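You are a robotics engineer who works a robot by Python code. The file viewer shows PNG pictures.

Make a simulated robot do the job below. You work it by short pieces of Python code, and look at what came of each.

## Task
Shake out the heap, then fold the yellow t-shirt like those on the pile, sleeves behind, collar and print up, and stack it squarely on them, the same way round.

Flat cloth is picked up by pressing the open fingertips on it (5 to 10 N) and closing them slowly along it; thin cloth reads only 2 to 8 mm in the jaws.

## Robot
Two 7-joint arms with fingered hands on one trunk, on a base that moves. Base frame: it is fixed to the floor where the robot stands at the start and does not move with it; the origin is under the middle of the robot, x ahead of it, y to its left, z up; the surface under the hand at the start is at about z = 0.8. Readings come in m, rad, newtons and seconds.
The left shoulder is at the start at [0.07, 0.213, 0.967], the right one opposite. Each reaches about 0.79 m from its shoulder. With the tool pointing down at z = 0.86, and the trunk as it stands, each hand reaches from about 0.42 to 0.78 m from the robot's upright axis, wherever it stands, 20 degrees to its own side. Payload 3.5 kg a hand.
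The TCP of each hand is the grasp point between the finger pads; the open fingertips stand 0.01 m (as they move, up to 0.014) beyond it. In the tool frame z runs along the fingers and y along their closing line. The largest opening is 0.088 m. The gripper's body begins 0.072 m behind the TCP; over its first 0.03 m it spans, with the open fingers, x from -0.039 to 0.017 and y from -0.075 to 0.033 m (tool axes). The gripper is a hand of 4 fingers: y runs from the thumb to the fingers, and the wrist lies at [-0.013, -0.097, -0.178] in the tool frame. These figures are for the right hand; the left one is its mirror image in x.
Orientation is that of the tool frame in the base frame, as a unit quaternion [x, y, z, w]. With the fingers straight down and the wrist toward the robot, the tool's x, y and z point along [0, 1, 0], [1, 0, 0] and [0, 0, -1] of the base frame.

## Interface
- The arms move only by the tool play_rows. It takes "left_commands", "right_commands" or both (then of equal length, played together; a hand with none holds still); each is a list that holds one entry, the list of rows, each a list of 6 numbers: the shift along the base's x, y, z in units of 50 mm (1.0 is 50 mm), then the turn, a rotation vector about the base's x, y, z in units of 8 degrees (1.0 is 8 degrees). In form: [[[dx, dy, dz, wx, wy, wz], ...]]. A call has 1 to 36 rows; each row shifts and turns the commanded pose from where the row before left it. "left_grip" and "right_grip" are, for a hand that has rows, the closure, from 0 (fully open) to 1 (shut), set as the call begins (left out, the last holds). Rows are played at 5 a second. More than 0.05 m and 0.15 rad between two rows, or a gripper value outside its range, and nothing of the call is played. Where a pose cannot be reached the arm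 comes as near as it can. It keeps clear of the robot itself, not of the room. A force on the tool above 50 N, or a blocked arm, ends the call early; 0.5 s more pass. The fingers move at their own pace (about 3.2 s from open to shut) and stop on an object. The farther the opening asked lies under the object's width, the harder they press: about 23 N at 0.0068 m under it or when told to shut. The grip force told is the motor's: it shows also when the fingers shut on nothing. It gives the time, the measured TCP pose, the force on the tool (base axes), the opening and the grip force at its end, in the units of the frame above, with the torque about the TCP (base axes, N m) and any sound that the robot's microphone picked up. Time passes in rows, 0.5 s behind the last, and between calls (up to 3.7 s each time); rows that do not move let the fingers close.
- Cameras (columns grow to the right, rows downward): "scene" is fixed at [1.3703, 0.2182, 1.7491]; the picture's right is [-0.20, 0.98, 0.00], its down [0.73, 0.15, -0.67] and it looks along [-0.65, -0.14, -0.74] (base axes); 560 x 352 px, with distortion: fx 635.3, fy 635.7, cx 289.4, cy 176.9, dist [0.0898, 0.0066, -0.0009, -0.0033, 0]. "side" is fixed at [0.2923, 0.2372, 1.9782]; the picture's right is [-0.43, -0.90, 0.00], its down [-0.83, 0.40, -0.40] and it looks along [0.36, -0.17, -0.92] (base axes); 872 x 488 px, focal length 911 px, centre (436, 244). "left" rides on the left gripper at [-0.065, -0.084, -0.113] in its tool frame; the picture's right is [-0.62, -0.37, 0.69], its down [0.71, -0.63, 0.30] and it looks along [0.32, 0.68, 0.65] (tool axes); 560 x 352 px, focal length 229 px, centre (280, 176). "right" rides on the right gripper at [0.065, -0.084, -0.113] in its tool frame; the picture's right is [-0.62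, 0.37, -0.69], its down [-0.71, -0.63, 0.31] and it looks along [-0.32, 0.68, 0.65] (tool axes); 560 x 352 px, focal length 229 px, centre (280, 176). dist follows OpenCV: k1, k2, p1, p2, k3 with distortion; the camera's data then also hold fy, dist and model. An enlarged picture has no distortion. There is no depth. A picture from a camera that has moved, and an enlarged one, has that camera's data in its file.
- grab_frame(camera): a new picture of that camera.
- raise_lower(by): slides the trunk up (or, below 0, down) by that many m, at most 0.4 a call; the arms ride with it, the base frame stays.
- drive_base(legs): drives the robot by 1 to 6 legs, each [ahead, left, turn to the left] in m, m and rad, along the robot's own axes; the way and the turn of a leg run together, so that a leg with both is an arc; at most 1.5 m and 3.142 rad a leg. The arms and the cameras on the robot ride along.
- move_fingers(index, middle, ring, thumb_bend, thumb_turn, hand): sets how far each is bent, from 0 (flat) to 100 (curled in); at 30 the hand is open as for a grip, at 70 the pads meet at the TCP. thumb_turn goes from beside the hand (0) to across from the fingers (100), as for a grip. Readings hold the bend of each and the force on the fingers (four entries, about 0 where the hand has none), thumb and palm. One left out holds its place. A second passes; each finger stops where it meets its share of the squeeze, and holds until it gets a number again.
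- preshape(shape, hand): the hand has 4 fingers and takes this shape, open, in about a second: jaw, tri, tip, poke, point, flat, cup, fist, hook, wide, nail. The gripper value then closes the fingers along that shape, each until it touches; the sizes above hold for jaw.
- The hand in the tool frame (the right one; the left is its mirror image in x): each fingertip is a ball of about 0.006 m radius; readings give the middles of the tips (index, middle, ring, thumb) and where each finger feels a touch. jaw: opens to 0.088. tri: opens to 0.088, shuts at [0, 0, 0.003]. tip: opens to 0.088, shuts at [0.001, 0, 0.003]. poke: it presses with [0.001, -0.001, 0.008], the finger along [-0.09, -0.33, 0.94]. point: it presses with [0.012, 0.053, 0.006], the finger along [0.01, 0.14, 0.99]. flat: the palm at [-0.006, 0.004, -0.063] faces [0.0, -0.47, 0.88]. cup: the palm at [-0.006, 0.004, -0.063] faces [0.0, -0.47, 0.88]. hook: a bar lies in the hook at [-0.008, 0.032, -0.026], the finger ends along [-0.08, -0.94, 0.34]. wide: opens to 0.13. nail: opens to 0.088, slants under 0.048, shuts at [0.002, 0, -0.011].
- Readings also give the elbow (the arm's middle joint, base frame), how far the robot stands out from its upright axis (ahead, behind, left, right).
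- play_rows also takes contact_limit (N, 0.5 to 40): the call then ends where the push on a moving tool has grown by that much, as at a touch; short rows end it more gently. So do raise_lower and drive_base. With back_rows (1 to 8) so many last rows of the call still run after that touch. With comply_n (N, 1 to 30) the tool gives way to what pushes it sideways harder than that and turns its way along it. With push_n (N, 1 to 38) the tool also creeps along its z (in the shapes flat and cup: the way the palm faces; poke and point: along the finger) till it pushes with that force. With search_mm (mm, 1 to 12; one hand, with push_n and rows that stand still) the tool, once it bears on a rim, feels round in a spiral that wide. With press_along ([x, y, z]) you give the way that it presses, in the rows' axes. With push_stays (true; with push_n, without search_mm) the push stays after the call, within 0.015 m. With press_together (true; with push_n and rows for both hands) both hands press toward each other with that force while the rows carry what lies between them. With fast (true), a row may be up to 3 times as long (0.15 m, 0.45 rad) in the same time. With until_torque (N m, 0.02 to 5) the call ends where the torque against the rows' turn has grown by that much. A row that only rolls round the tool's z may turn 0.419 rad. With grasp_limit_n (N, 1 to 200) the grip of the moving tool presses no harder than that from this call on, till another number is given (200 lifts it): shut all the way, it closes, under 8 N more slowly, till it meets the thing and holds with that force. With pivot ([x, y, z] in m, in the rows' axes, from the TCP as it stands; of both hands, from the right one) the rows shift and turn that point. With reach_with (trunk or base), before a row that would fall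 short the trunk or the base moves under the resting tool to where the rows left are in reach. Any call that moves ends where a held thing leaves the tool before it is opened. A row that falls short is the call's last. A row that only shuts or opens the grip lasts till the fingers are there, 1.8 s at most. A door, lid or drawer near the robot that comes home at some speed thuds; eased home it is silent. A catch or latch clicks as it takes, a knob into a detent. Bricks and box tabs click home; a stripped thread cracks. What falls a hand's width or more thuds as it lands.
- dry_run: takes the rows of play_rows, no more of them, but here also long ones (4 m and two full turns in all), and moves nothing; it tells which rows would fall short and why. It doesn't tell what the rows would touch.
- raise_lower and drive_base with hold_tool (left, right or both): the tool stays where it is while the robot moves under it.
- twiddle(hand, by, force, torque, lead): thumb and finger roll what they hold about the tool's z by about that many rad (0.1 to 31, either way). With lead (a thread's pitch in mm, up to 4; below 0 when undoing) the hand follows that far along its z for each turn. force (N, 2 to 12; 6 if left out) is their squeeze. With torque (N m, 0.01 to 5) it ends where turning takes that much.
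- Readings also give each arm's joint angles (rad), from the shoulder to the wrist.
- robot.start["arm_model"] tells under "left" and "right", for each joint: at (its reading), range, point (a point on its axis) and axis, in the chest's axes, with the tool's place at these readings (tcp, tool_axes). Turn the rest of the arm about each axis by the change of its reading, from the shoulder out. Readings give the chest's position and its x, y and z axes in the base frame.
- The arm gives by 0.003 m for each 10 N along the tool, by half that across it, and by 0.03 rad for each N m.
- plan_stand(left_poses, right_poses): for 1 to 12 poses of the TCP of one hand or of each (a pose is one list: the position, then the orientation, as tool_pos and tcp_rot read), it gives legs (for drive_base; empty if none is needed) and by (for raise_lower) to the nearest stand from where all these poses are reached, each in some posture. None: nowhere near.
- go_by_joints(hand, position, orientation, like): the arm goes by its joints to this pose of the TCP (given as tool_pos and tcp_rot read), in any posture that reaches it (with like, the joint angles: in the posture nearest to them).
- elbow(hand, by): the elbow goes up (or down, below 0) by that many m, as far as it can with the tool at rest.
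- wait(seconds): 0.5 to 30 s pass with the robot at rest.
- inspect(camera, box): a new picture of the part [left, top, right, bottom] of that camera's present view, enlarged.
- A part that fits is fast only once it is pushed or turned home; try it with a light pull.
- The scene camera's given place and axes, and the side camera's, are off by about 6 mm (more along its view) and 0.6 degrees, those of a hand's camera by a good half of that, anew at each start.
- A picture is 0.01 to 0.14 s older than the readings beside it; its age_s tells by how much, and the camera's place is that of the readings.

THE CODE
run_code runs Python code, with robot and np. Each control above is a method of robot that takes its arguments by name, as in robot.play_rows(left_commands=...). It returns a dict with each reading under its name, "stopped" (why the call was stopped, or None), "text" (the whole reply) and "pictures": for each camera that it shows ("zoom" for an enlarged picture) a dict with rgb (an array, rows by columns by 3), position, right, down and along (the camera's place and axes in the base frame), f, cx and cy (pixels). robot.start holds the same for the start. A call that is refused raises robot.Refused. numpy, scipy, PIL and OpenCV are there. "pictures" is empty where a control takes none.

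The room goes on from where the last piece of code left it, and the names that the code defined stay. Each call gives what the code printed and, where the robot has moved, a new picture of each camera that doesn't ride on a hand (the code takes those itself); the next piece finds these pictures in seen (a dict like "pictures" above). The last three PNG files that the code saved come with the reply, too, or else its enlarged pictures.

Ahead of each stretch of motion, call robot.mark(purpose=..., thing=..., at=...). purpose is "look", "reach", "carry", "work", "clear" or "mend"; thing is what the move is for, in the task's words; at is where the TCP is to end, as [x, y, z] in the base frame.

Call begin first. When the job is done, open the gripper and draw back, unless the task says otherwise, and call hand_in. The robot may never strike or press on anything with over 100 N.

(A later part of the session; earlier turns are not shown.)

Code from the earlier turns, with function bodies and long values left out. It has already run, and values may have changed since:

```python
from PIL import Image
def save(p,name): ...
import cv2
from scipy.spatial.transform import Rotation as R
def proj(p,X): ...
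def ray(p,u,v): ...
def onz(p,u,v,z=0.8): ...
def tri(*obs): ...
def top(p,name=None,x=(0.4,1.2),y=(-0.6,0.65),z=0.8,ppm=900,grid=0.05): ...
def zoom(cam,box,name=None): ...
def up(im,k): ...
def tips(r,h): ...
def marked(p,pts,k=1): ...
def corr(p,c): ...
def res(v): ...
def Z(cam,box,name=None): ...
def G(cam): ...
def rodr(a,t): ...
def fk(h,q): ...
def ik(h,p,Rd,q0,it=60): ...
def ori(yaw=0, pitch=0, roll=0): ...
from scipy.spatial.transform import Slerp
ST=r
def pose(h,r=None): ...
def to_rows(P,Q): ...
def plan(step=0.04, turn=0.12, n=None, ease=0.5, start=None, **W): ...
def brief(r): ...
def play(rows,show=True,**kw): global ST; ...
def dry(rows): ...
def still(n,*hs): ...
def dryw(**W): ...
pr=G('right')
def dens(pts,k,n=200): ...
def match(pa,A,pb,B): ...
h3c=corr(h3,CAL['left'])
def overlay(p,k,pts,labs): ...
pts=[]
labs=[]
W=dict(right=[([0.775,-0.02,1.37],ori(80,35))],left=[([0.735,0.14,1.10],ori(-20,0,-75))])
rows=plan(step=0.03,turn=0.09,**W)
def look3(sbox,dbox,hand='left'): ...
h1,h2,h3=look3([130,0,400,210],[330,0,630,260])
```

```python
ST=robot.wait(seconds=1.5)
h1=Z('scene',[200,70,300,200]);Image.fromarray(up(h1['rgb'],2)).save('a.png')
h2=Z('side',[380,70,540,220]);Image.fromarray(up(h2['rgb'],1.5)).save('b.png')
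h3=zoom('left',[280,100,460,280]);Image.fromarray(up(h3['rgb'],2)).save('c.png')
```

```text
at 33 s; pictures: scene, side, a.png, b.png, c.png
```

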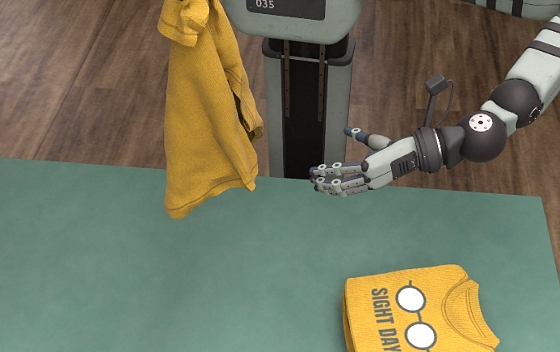

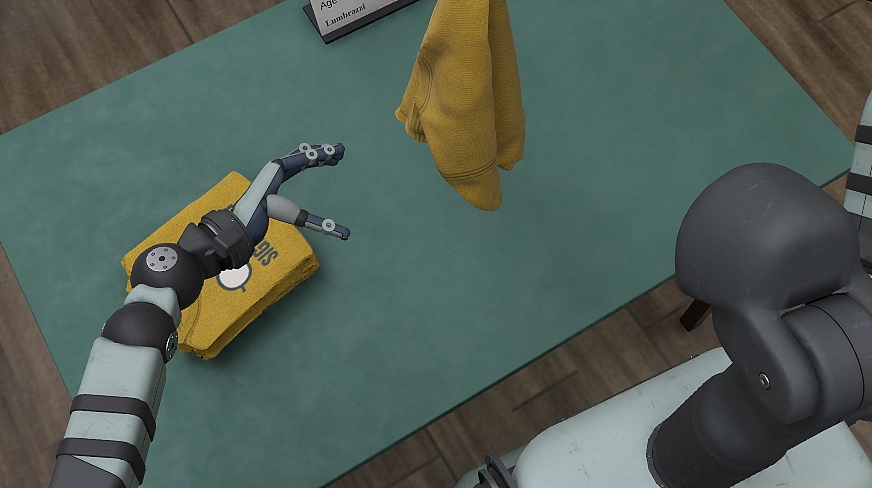

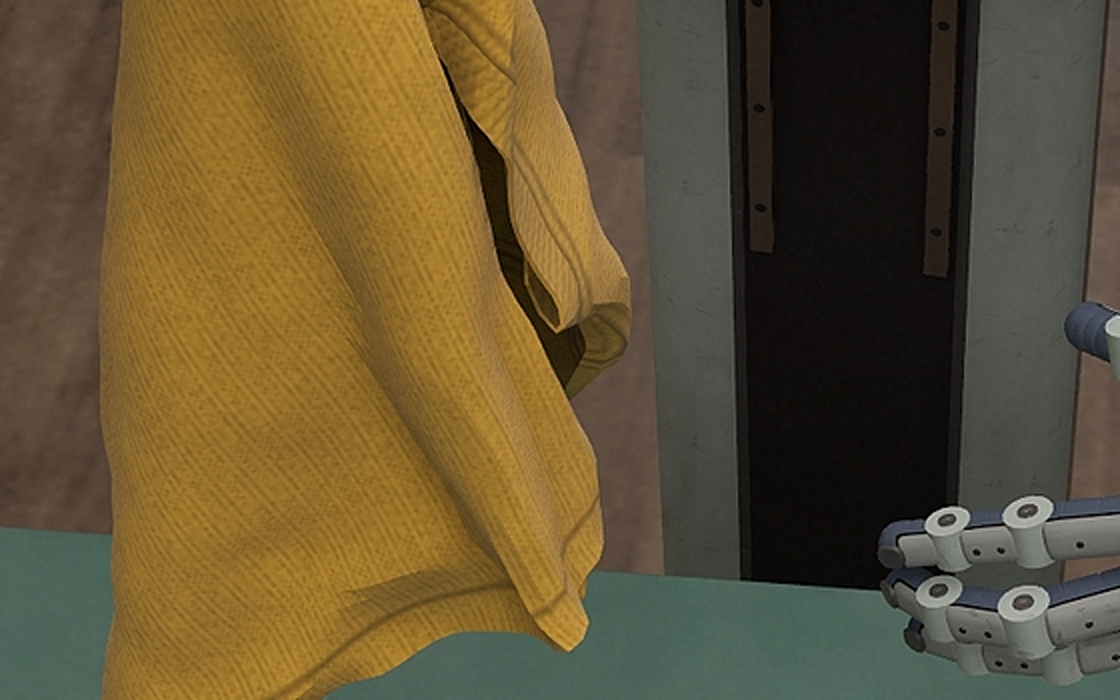

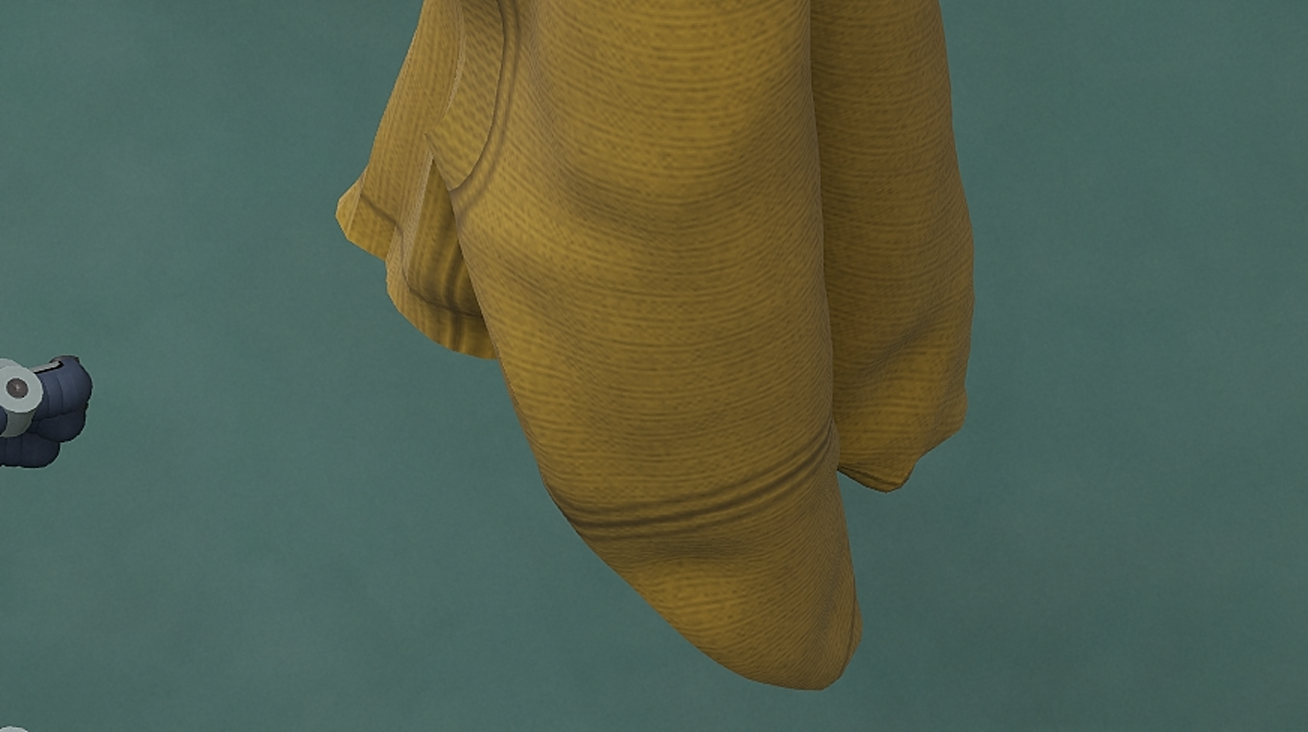

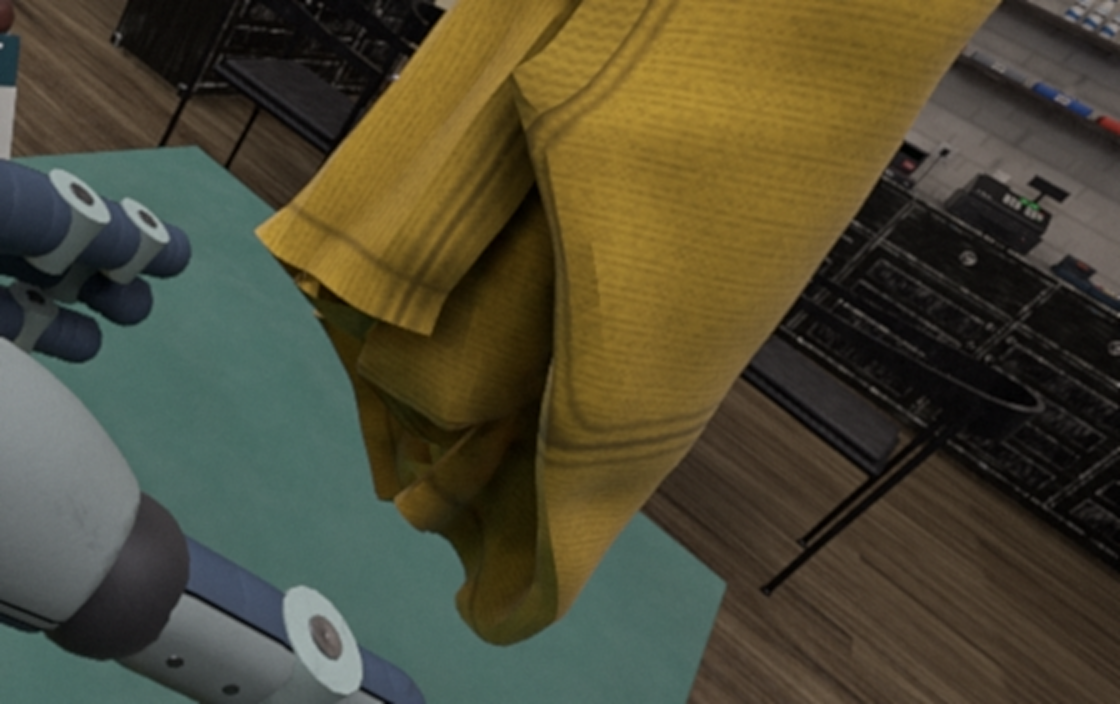

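```python
print('collar tip',tri((h1,558/2,330/2),(h2,425/1.5,133/1.5),(h3,512/2,73/2)))
print('collar seam',tri((h2,448/1.5,190/1.5),(h3,527/2,128/2)))
print('shoulder',tri((h2,562/1.5,508/1.5),(h3,545/2,447/2)))
print('shoulder3',tri((h1,622/2,282/2),(h2,562/1.5,508/1.5),(h3,545/2,447/2)))
print('hem corner',tri((h1,572/2,650/2),(h2,336/1.5,213/1.5),(h3,256/2,232/2)))
match(h3,np.array([(545,447),(580,452),(640,442),(705,425)])/2,h2,dens([(552,495),(585,527),(650,522),(740,490),(800,460),(832,430)],1.5,100))
print('sleeve edge');match(h3,np.array([(545,500),(555,570),(555,615)])/2,h2,dens([(562,515),(620,575),(700,652),(760,682),(825,688)],1.5,100))
```

```text
collar tip (array([0.7744, 0.0335, 1.1567]), [array([ 2.2, -2.5]), array([ 2.2, -5.2]), array([-2.6,  2.9])])
collar seam (array([0.762 , 0.0349, 1.1499]), [array([-0.6, -1. ]), array([0.4, 0.6])])
shoulder (array([0.7111, 0.0313, 1.0876]), [array([-0.4, -1.6]), array([0.5, 1. ])])
shoulder3 (array([0.706 , 0.033 , 1.0967]), [array([ 5.5, 15.9]), array([ 1.7, -0.4]), array([18.6, -3.6])])
hem corner (array([0.8107, 0.042 , 1.0793]), [array([ 1.6, -3.5]), array([ 1.1, -9.4]), array([-2.4,  4.7])])
[272. 224.] -> 3 0.3 [0.7114 0.032  1.0881]
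[290. 226.] -> 90 0.2 [ 0.7101 -0.0329  1.0646]
[320. 221.] -> 80 0.1 [ 0.6988 -0.0193  1.0855]
[352. 212.] -> 75 0.1 [ 0.6897 -0.0101  1.1046]
sleeve edge
[272. 250.] -> 15 0.2 [0.7036 0.0259 1.0739]
[278. 285.] -> 43 0.2 [0.6904 0.0154 1.0546]
[278. 308.] -> 63 0.3 [0.6826 0.0056 1.0382]
at 33 s; pictures: none, as the robot has not moved
```

```python
def axes(y,z):
    z=np.array(z,float);z/=np.linalg.norm(z);y=np.array(y,float);y-=z*(y@z);y/=np.linalg.norm(y)
    return R.from_matrix(np.array([np.cross(y,z),y,z]).T)
qL=axes([0.8,-0.46,-0.36],[-0.48,-0.87,-0.05])
rows=plan(step=0.015,turn=0.08,left=[([0.733,0.075,1.092],qL),([0.703,0.018,1.089],qL)])
dry(rows)
play(rows,left_grip=0.38)
h1,h2,h3=look3([190,60,340,200],[350,60,560,230])
```

```text
DRY 12 every row is in reach
left fingertips at the last pose, as now bent (base frame): [[0.743, -0.006, 1.076], [0.739, -0.004, 1.063], [0.737, 0.001, 1.05], [0.66, 0.039, 1.107]]
t 36.2 stopped=None base=[0.2658, -0.003, -0.009] chest z=1.175
 left p=[0.7028, 0.0187, 1.089] yaw,pitch,roll=[ 54. -82. -69.] F=[-1.2, -0.5, -0.1] w=0.0555 gf=0.0 ff=[0.1, 0.1, 0.0, 0.0, 0.0, 0.1] q=[ 1.79  0.98  1.13  2.    0.   -0.44  0.15]
 right p=[0.7757, -0.0207, 1.3702] yaw,pitch,roll=[80. 35.  0.] F=[-0.1, -0.3, -0.2] w=0.0 gf=23.1 ff=[0.1, 0.0, 0.0, 0.1, 0.0, 0.0] q=[ 2.29  0.59  1.48  1.26  0.46 -0.92 -1.24]
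  left joints allow a turn about the tool's z of: [1.92, -2.269]
at 36 s; pictures: scene, side, a.png, b.png, c.png
```

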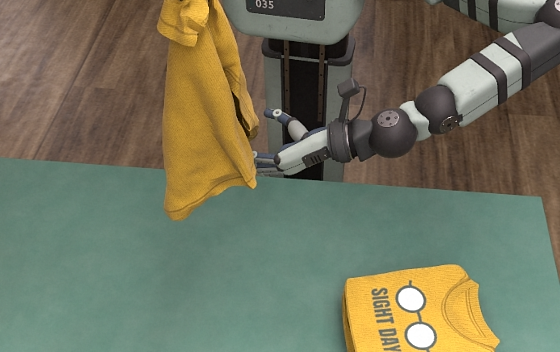

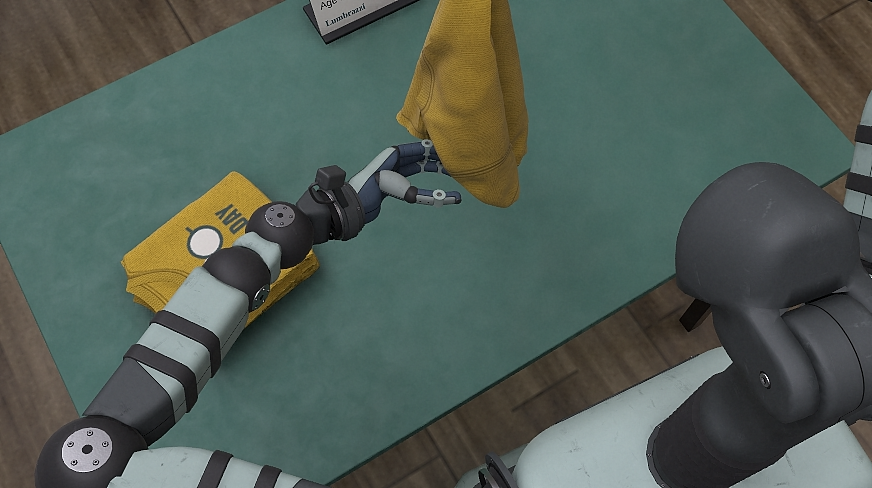

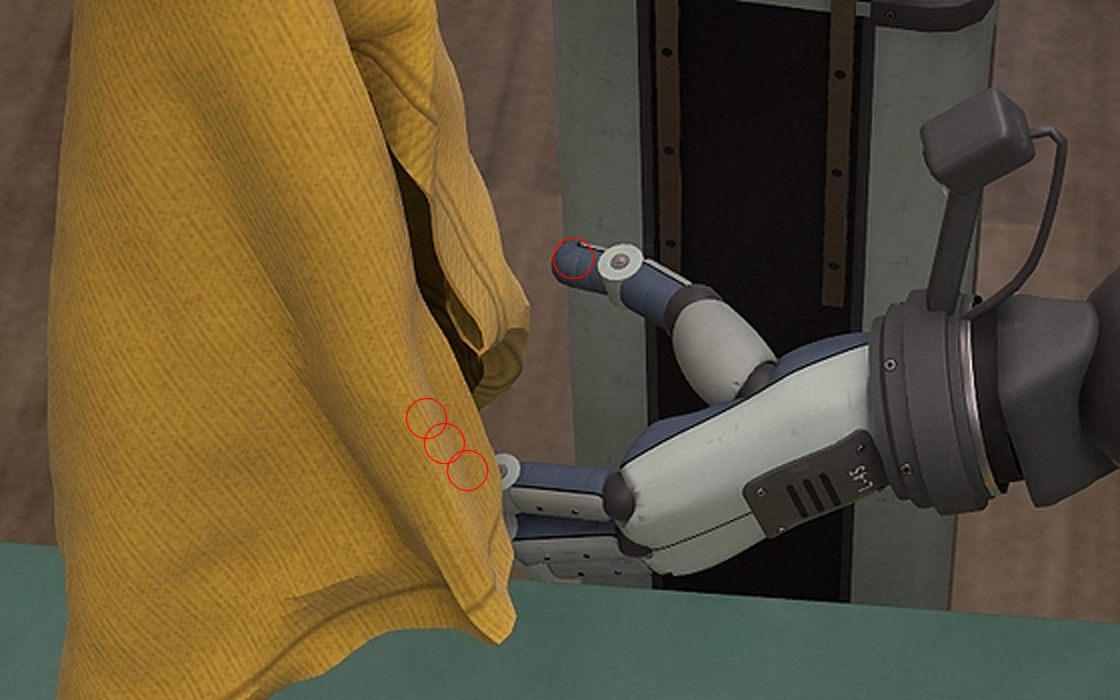

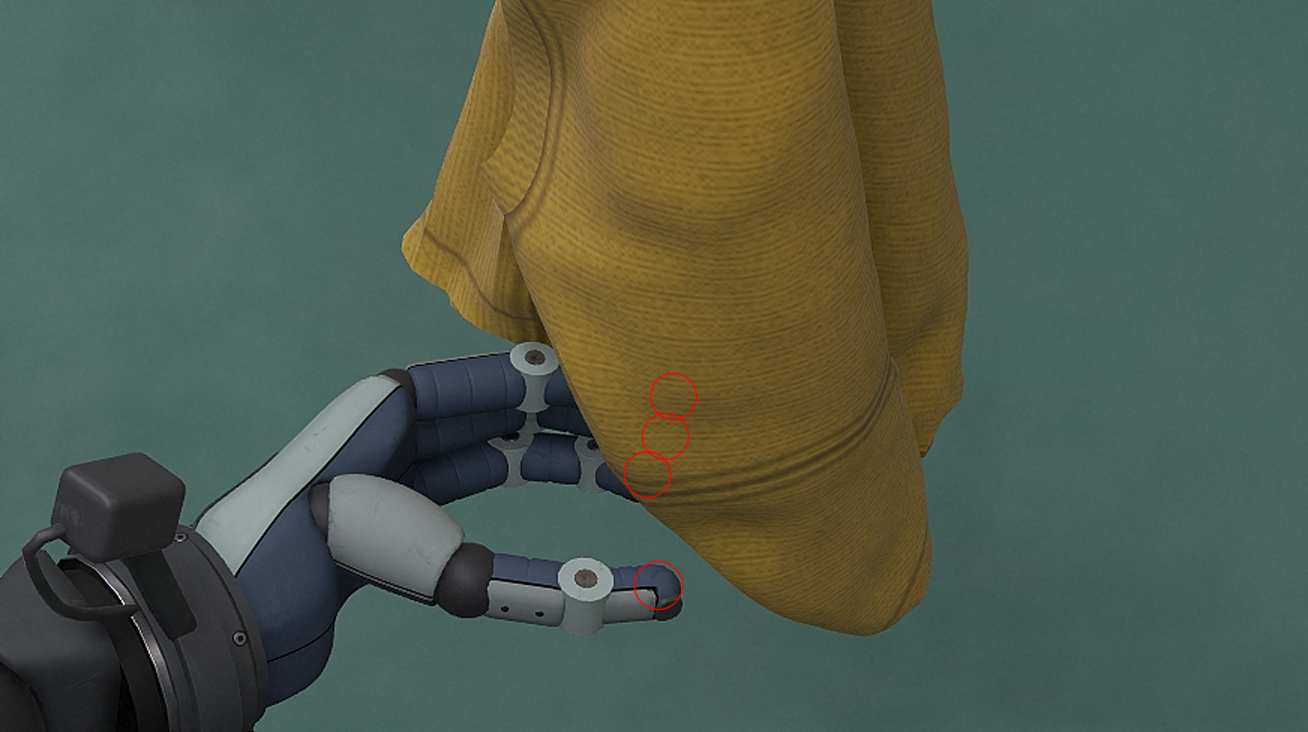

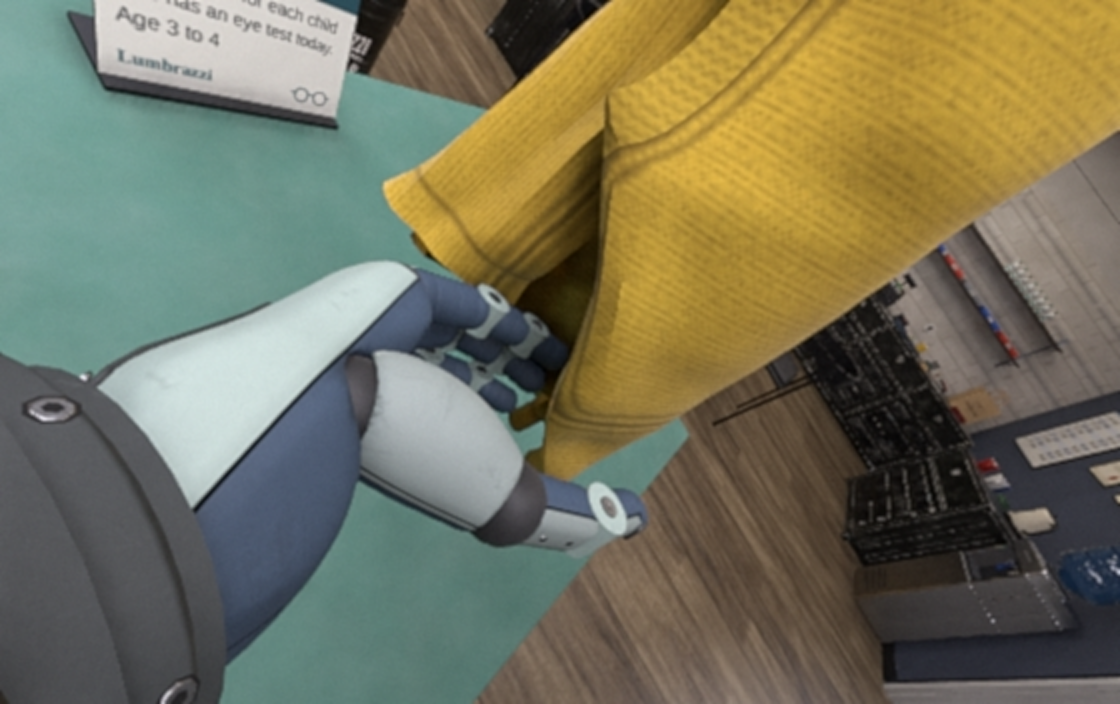

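```python
h2=Z('side',[400,110,540,220]);Image.fromarray(marked(h2,tips(ST,'left'),1.5)).save('a.png')
h3=zoom('left',[220,130,360,280]);Image.fromarray(marked(h3,list(tips(ST,'left'))+[pose('left')[0]],2)).save('b.png')
def intool(h,X):
    p,q=pose(h);return q.inv().apply(np.array(X)-p)
h2o=Z('side',[350,60,560,230])
X,e=tri((h2o,645/1.5,497/1.5),(G('left'),548/2,420/2));print(X,e,intool('left',X))
```

```text
[0.7098 0.0172 1.0771] [array([-0. , -3.9]), array([-0.4,  2.1])] [ 0.0087  0.0108 -0.0014]
at 37 s; pictures: a.png, b.png
```

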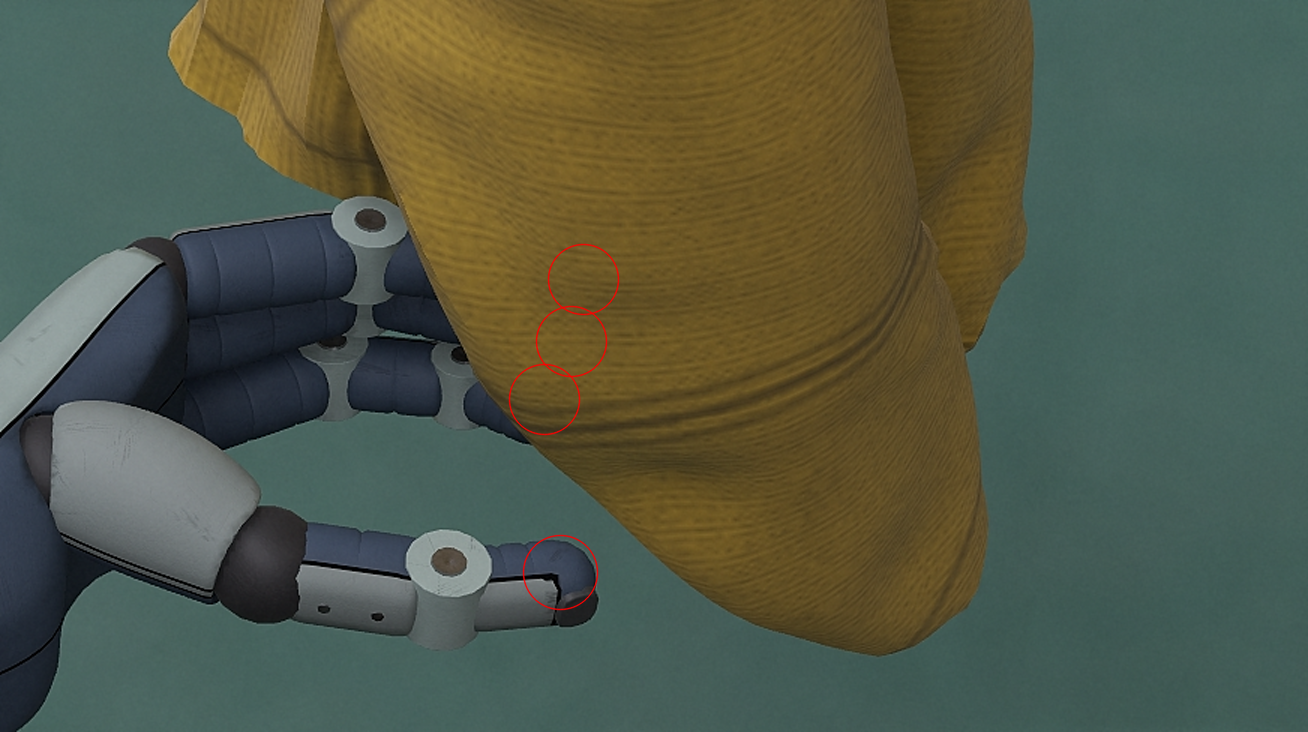

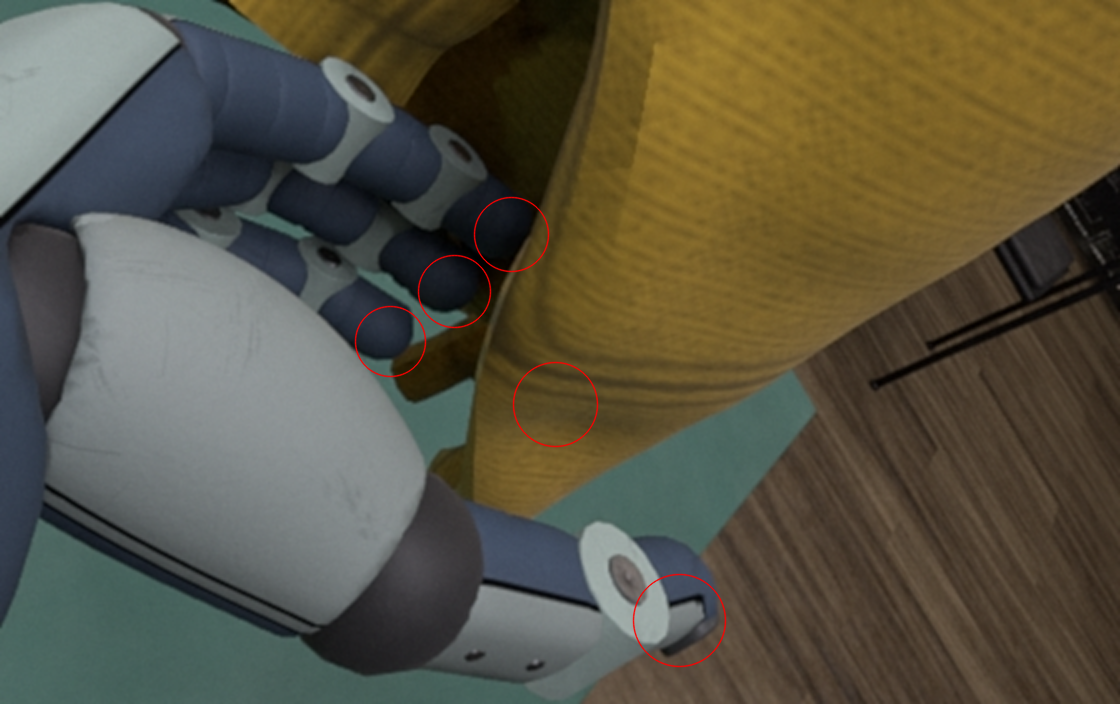

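```python
p,q=pose('left')
rows=plan(n=6,ease=0.3,left=[(p+q.apply([0.004,0.0,0.018]),qL)])
play(rows,left_grip=0.7)
h2=Z('side',[400,110,540,220]);Image.fromarray(marked(h2,tips(ST,'left'),1.5)).save('a.png')
h3=zoom('left',[220,130,360,280]);Image.fromarray(marked(h3,list(tips(ST,'left')),2)).save('b.png')
```

```text
t 38.4 stopped=None base=[0.2658, -0.003, -0.009] chest z=1.175
 left p=[0.6926, 0.0034, 1.0845] yaw,pitch,roll=[ 54. -82. -69.] F=[-0.9, -0.1, -0.3] w=0.0274 gf=0.2 ff=[0.0, 0.0, 0.1, 0.0, 0.1, 0.0] q=[ 1.78  0.95  1.13  2.04 -0.01 -0.37  0.15]
 right p=[0.7757, -0.0207, 1.3703] yaw,pitch,roll=[80. 35.  0.] F=[0.0, 0.1, -0.2] w=0.0 gf=23.0 ff=[0.0, 0.0, 0.0, 0.1, 0.0, 0.0] q=[ 2.29  0.59  1.48  1.26  0.46 -0.92 -1.24]
  left joints allow a turn about the tool's z of: [1.92, -2.443]
at 39 s; pictures: scene, side, a.png, b.png
```

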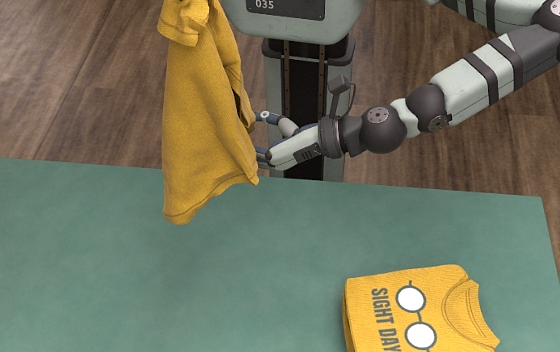

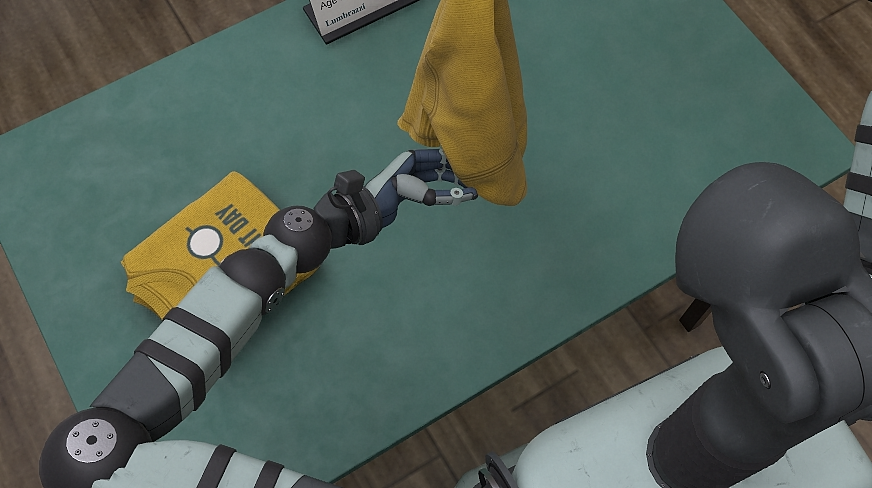

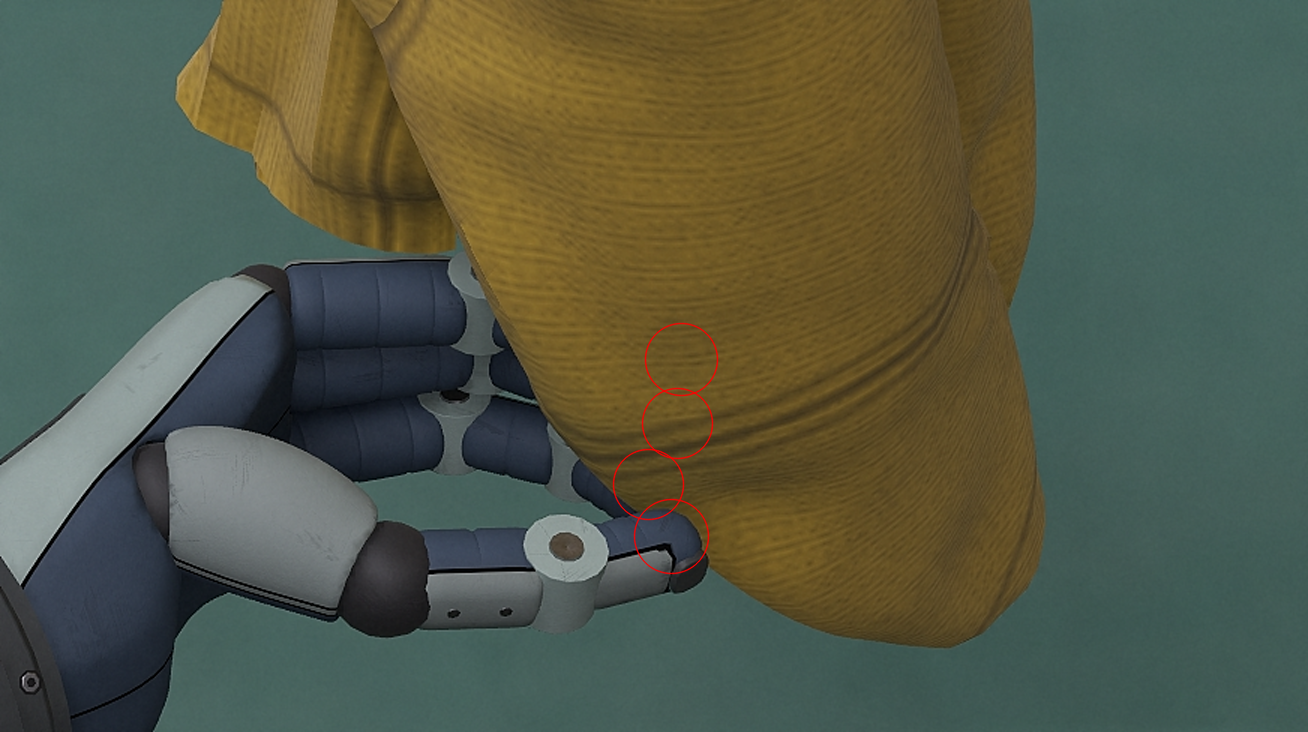

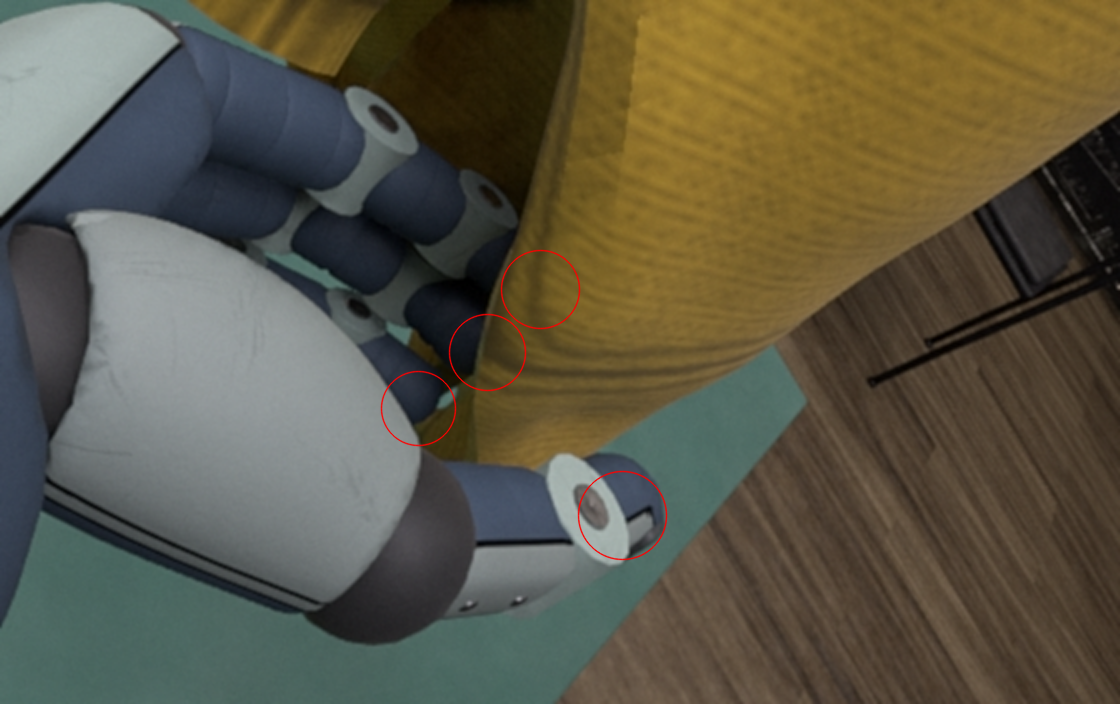

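```python
h2=Z('side',[400,110,540,220]);h3=zoom('left',[220,130,360,280])
X,e=tri((h2,607/1.5,464/1.5),(h3,484/2,375/2));print(X,e,intool('left',X))
match(h3,np.array([(560,130),(520,250),(484,375),(477,440)])/2,h2,dens([(380,30),(450,210),(520,350),(570,440),(620,490),(700,560),(800,622)],1.5,100))
print(ST['left_fingertips'],tips(ST,'left'))
h1=Z('scene',[215,70,315,170]);Image.fromarray(marked(h1,tips(ST,'left'),2)).save('a.png')
Image.fromarray(marked(h2,tips(ST,'left'),1.5)).save('b.png');Image.fromarray(marked(h3,list(tips(ST,'left')),2)).save('c.png')
```

```text
[0.6994 0.0099 1.0791] [array([-0. , -6.4]), array([-0.9,  5.6])] [ 0.0044  0.0047 -0.0087]
[280.  65.] -> 35 0.1 [0.7194 0.0241 1.1189]
[260. 125.] -> 47 1.3 [0.7109 0.0205 1.1036]
[242. 188.] -> 61 0.4 [0.7003 0.0156 1.0853]
[238. 220.] -> 71 0.6 [0.6932 0.0086 1.0726]
[[-0.0052, 0.0192, 0.0025], [0.0089, 0.0194, 0.0034], [0.0228, 0.0188, -0.0003], [0.0004, -0.0187, 0.0019]] [[ 0.7088 -0.0082  1.0823]
 [ 0.7044 -0.0061  1.0691]
 [ 0.7016  0.0004  1.0565]
 [ 0.6761  0.0099  1.0908]]
at 39 s; pictures: a.png, b.png, c.png
```

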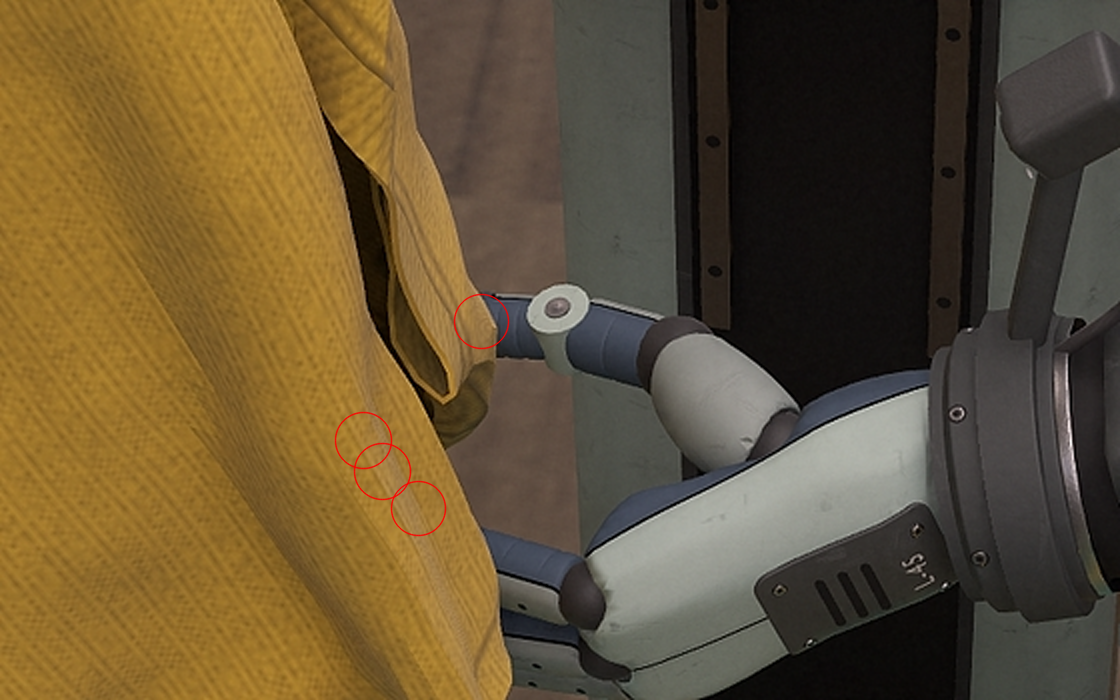

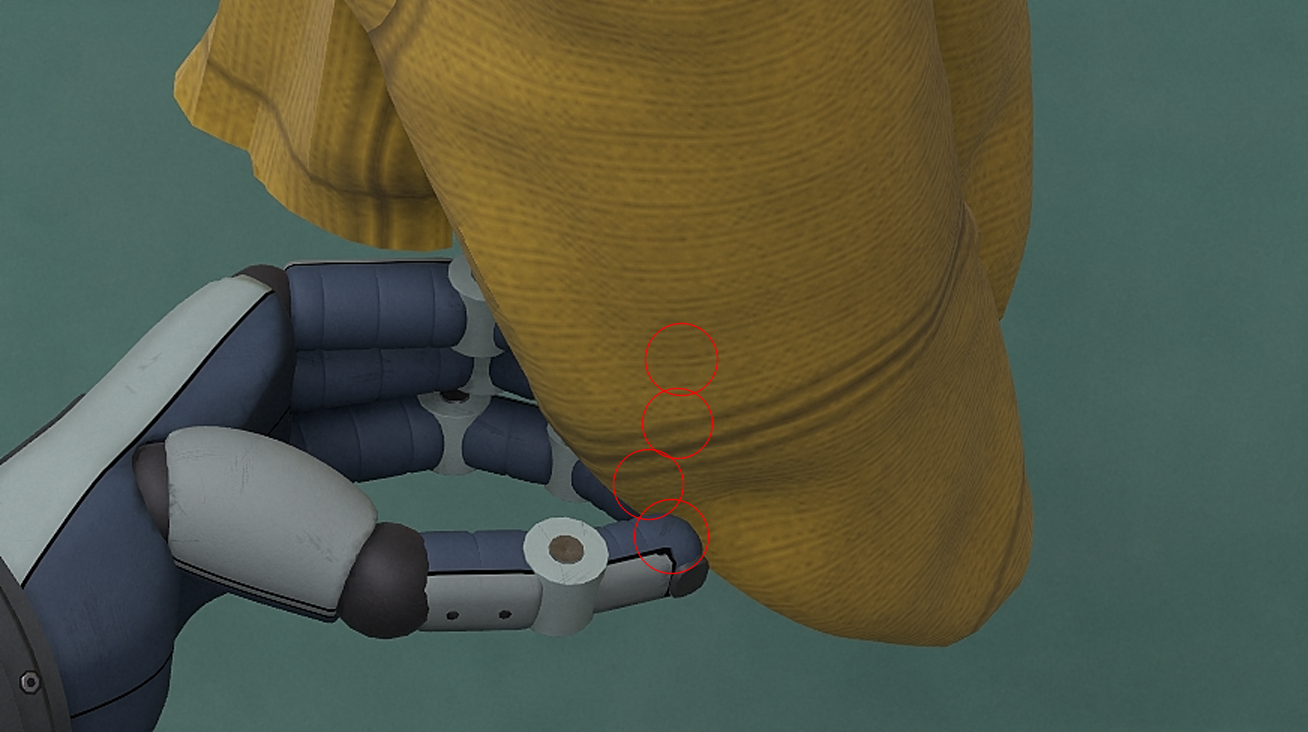

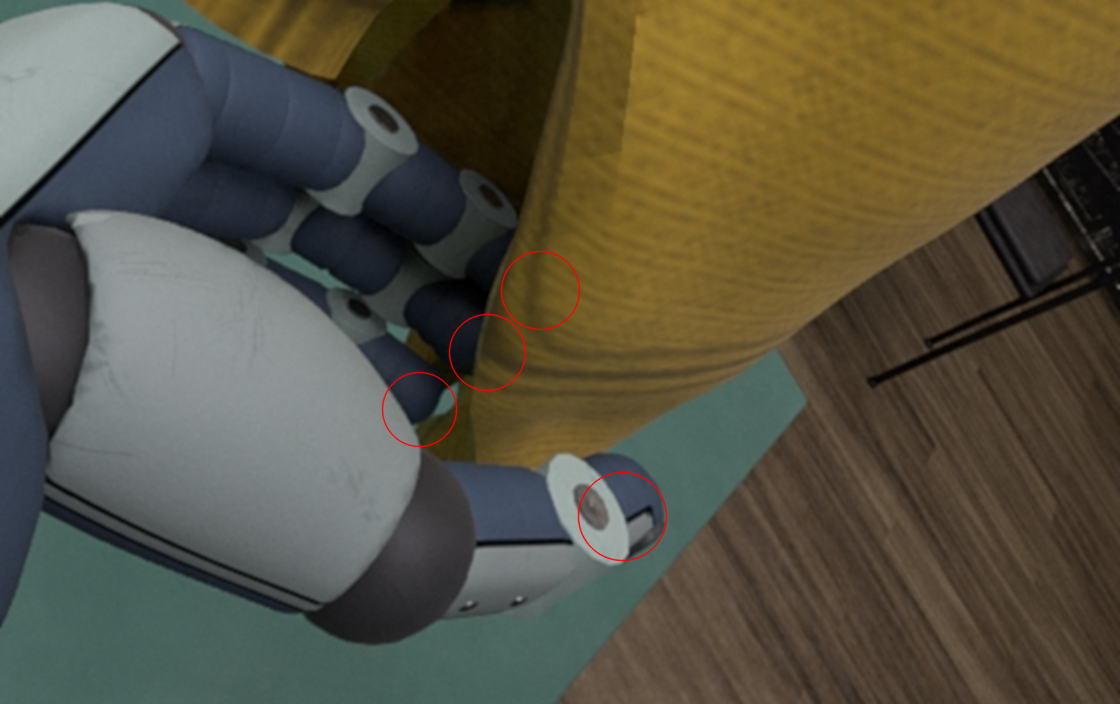

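```python
p,q=pose('left')
rows=plan(n=3,ease=0,left=[(p+q.apply([0.0,0.0,0.004]),qL)]);rows['left']+= [[0.]*6]*4
play(rows,left_grip=1.0)
print(ST['left_fingertips'])
h2=Z('side',[400,110,540,220]);Image.fromarray(marked(h2,tips(ST,'left'),1.5)).save('a.png')
h3=zoom('left',[220,130,360,280]);Image.fromarray(marked(h3,list(tips(ST,'left')),2)).save('b.png')
```

```text
t 41.1 stopped=None base=[0.2658, -0.003, -0.009] chest z=1.175
 left p=[0.6907, -0.0003, 1.0844] yaw,pitch,roll=[ 55. -83. -68.] F=[-1.0, -0.2, -0.4] w=0.0 gf=22.9 ff=[0.1, 0.0, 0.0, 0.1, 0.0, 0.0] q=[ 1.78  0.94  1.13  2.05 -0.01 -0.36  0.16]
 right p=[0.7757, -0.0207, 1.3703] yaw,pitch,roll=[80. 35.  0.] F=[-0.1, 0.0, -0.4] w=0.0 gf=22.6 ff=[0.1, 0.0, 0.1, 0.0, 0.0, 0.0] q=[ 2.29  0.59  1.48  1.26  0.46 -0.92 -1.24]
  left joints allow a turn about the tool's z of: [1.92, -2.443]
[[-0.005, 0.0007, 0.003], [0.0079, 0.0009, 0.0038], [0.0228, -0.0027, 0.0006], [-0.0002, -0.009, 0.0033]]
at 42 s; pictures: scene, side, a.png, b.png
```

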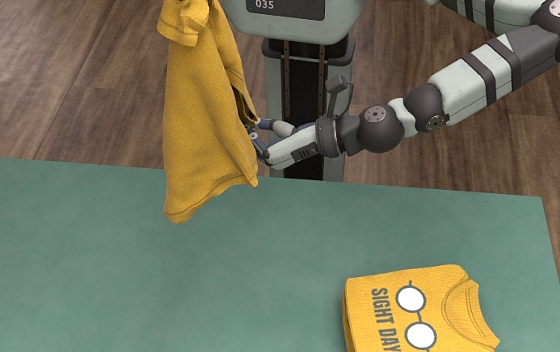

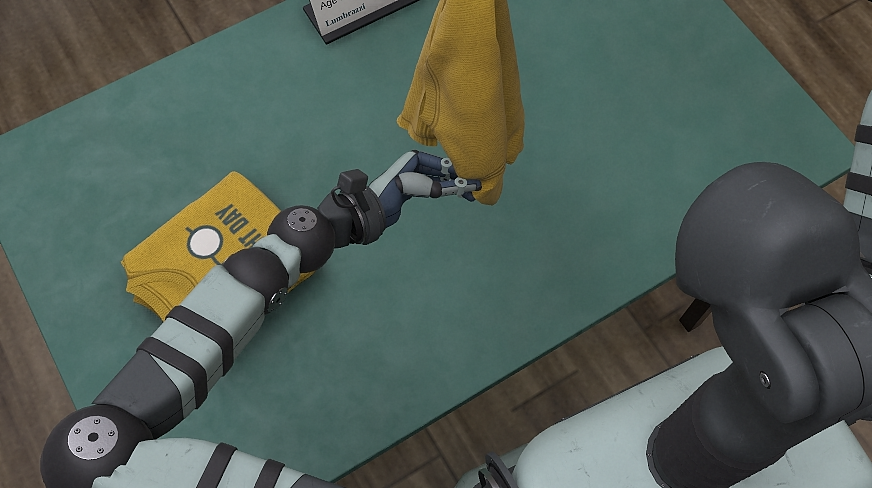

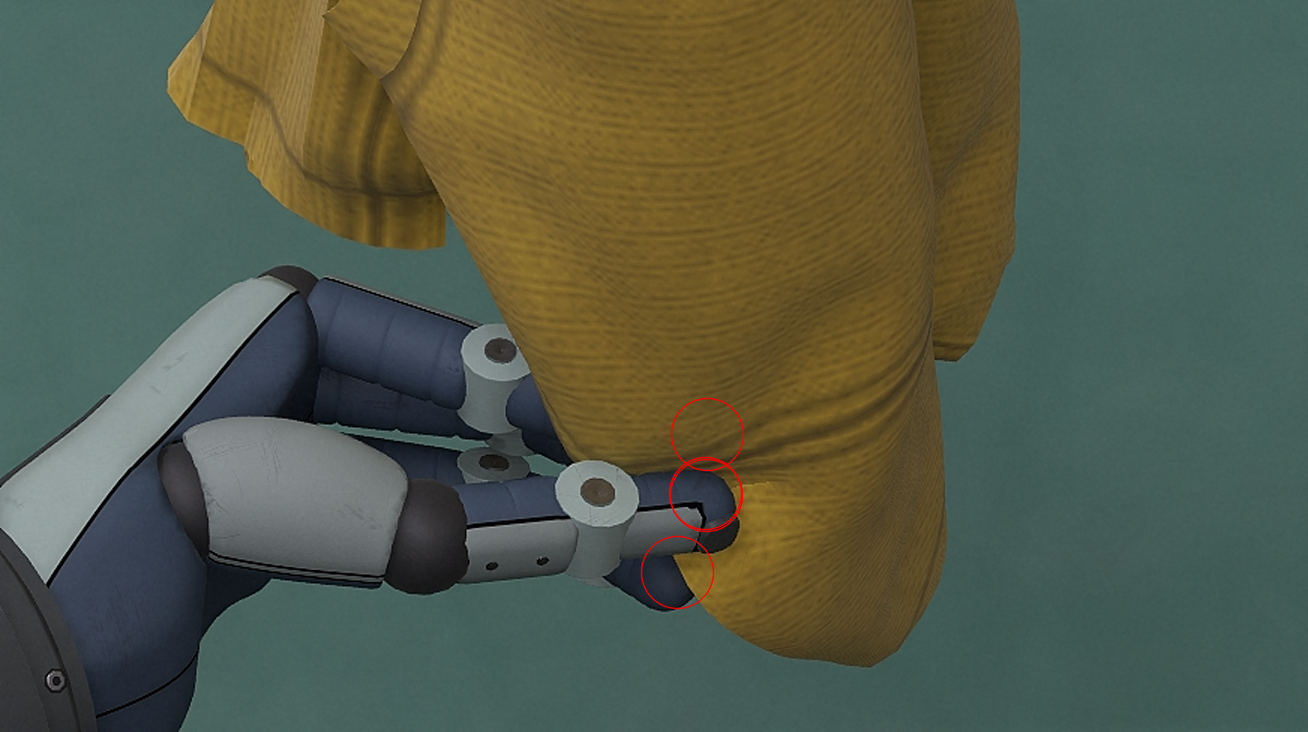

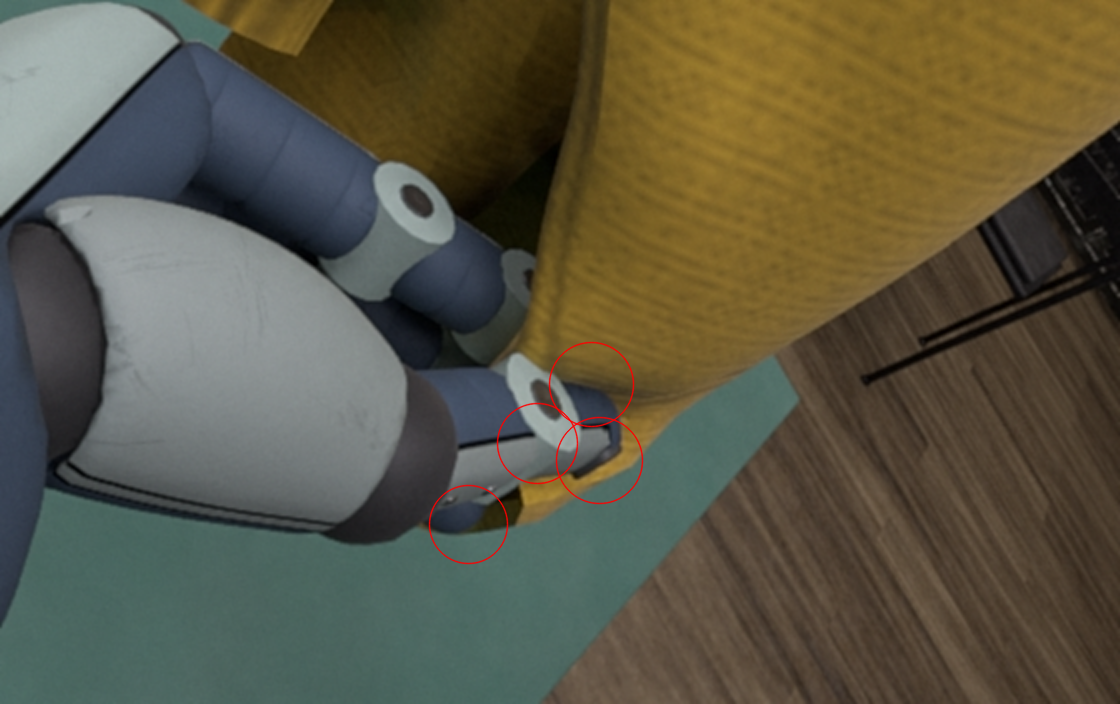

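```python
robot.mark(purpose='work',thing='shake out the yellow t-shirt',at=[0.75,0.1,1.28])
qR2=ori(10,20);qL2=ori(-10,20)
def mid(a,b,t=0.5): return Slerp([0,1],R.concatenate([a,b]))(t)
W=dict(right=[([0.765,-0.125,1.345],mid(pose('right')[1],qR2)),([0.75,-0.185,1.28],qR2)],left=[([0.715,0.065,1.165],mid(qL,qL2)),([0.75,0.10,1.28],qL2)])
rows=plan(step=0.025,turn=0.09,**W)
dry(rows)
play(rows)
a=Z('scene',[40,0,400,230]);Image.fromarray(up(a['rgb'],2)).save('a.png')
pr=G('right');pl=G('left');Image.fromarray(np.vstack([up(pr['rgb'],2),up(pl['rgb'],2)])).save('b.png')
```

```text
DRY 22 every row is in reach
left fingertips at the last pose, as now bent (base frame): [[0.752, 0.093, 1.278], [0.753, 0.108, 1.276], [0.753, 0.123, 1.278], [0.746, 0.101, 1.275]]
right fingertips at the last pose, as now bent (base frame): [[0.75, -0.18, 1.278], [0.751, -0.194, 1.276], [0.752, -0.208, 1.278], [0.74, -0.187, 1.273]]
t 47.1 stopped=None base=[0.2658, -0.003, -0.009] chest z=1.176
 left p=[0.7506, 0.099, 1.2796] yaw,pitch,roll=[-10.  20.   1.] F=[-0.2, -0.4, 0.0] w=0.0 gf=22.8 ff=[0.1, 0.1, 0.0, 0.0, 0.0, 0.1] q=[ 2.78  0.56  1.2   1.96  1.13 -0.1  -0.29]
 right p=[0.7494, -0.1849, 1.2798] yaw,pitch,roll=[10. 20.  0.] F=[0.0, 0.1, 0.0] w=0.0 gf=22.6 ff=[0.1, 0.1, 0.0, 0.0, 0.0, 0.0] q=[ 2.73  0.83  1.26  1.98  1.22 -0.1  -0.53]
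  left joints allow a turn about the tool's z of: [4.014, -1.396] | right joints allow a turn about the tool's z of: [1.92, -4.014]
at 48 s; pictures: scene, side, a.png, b.png
```

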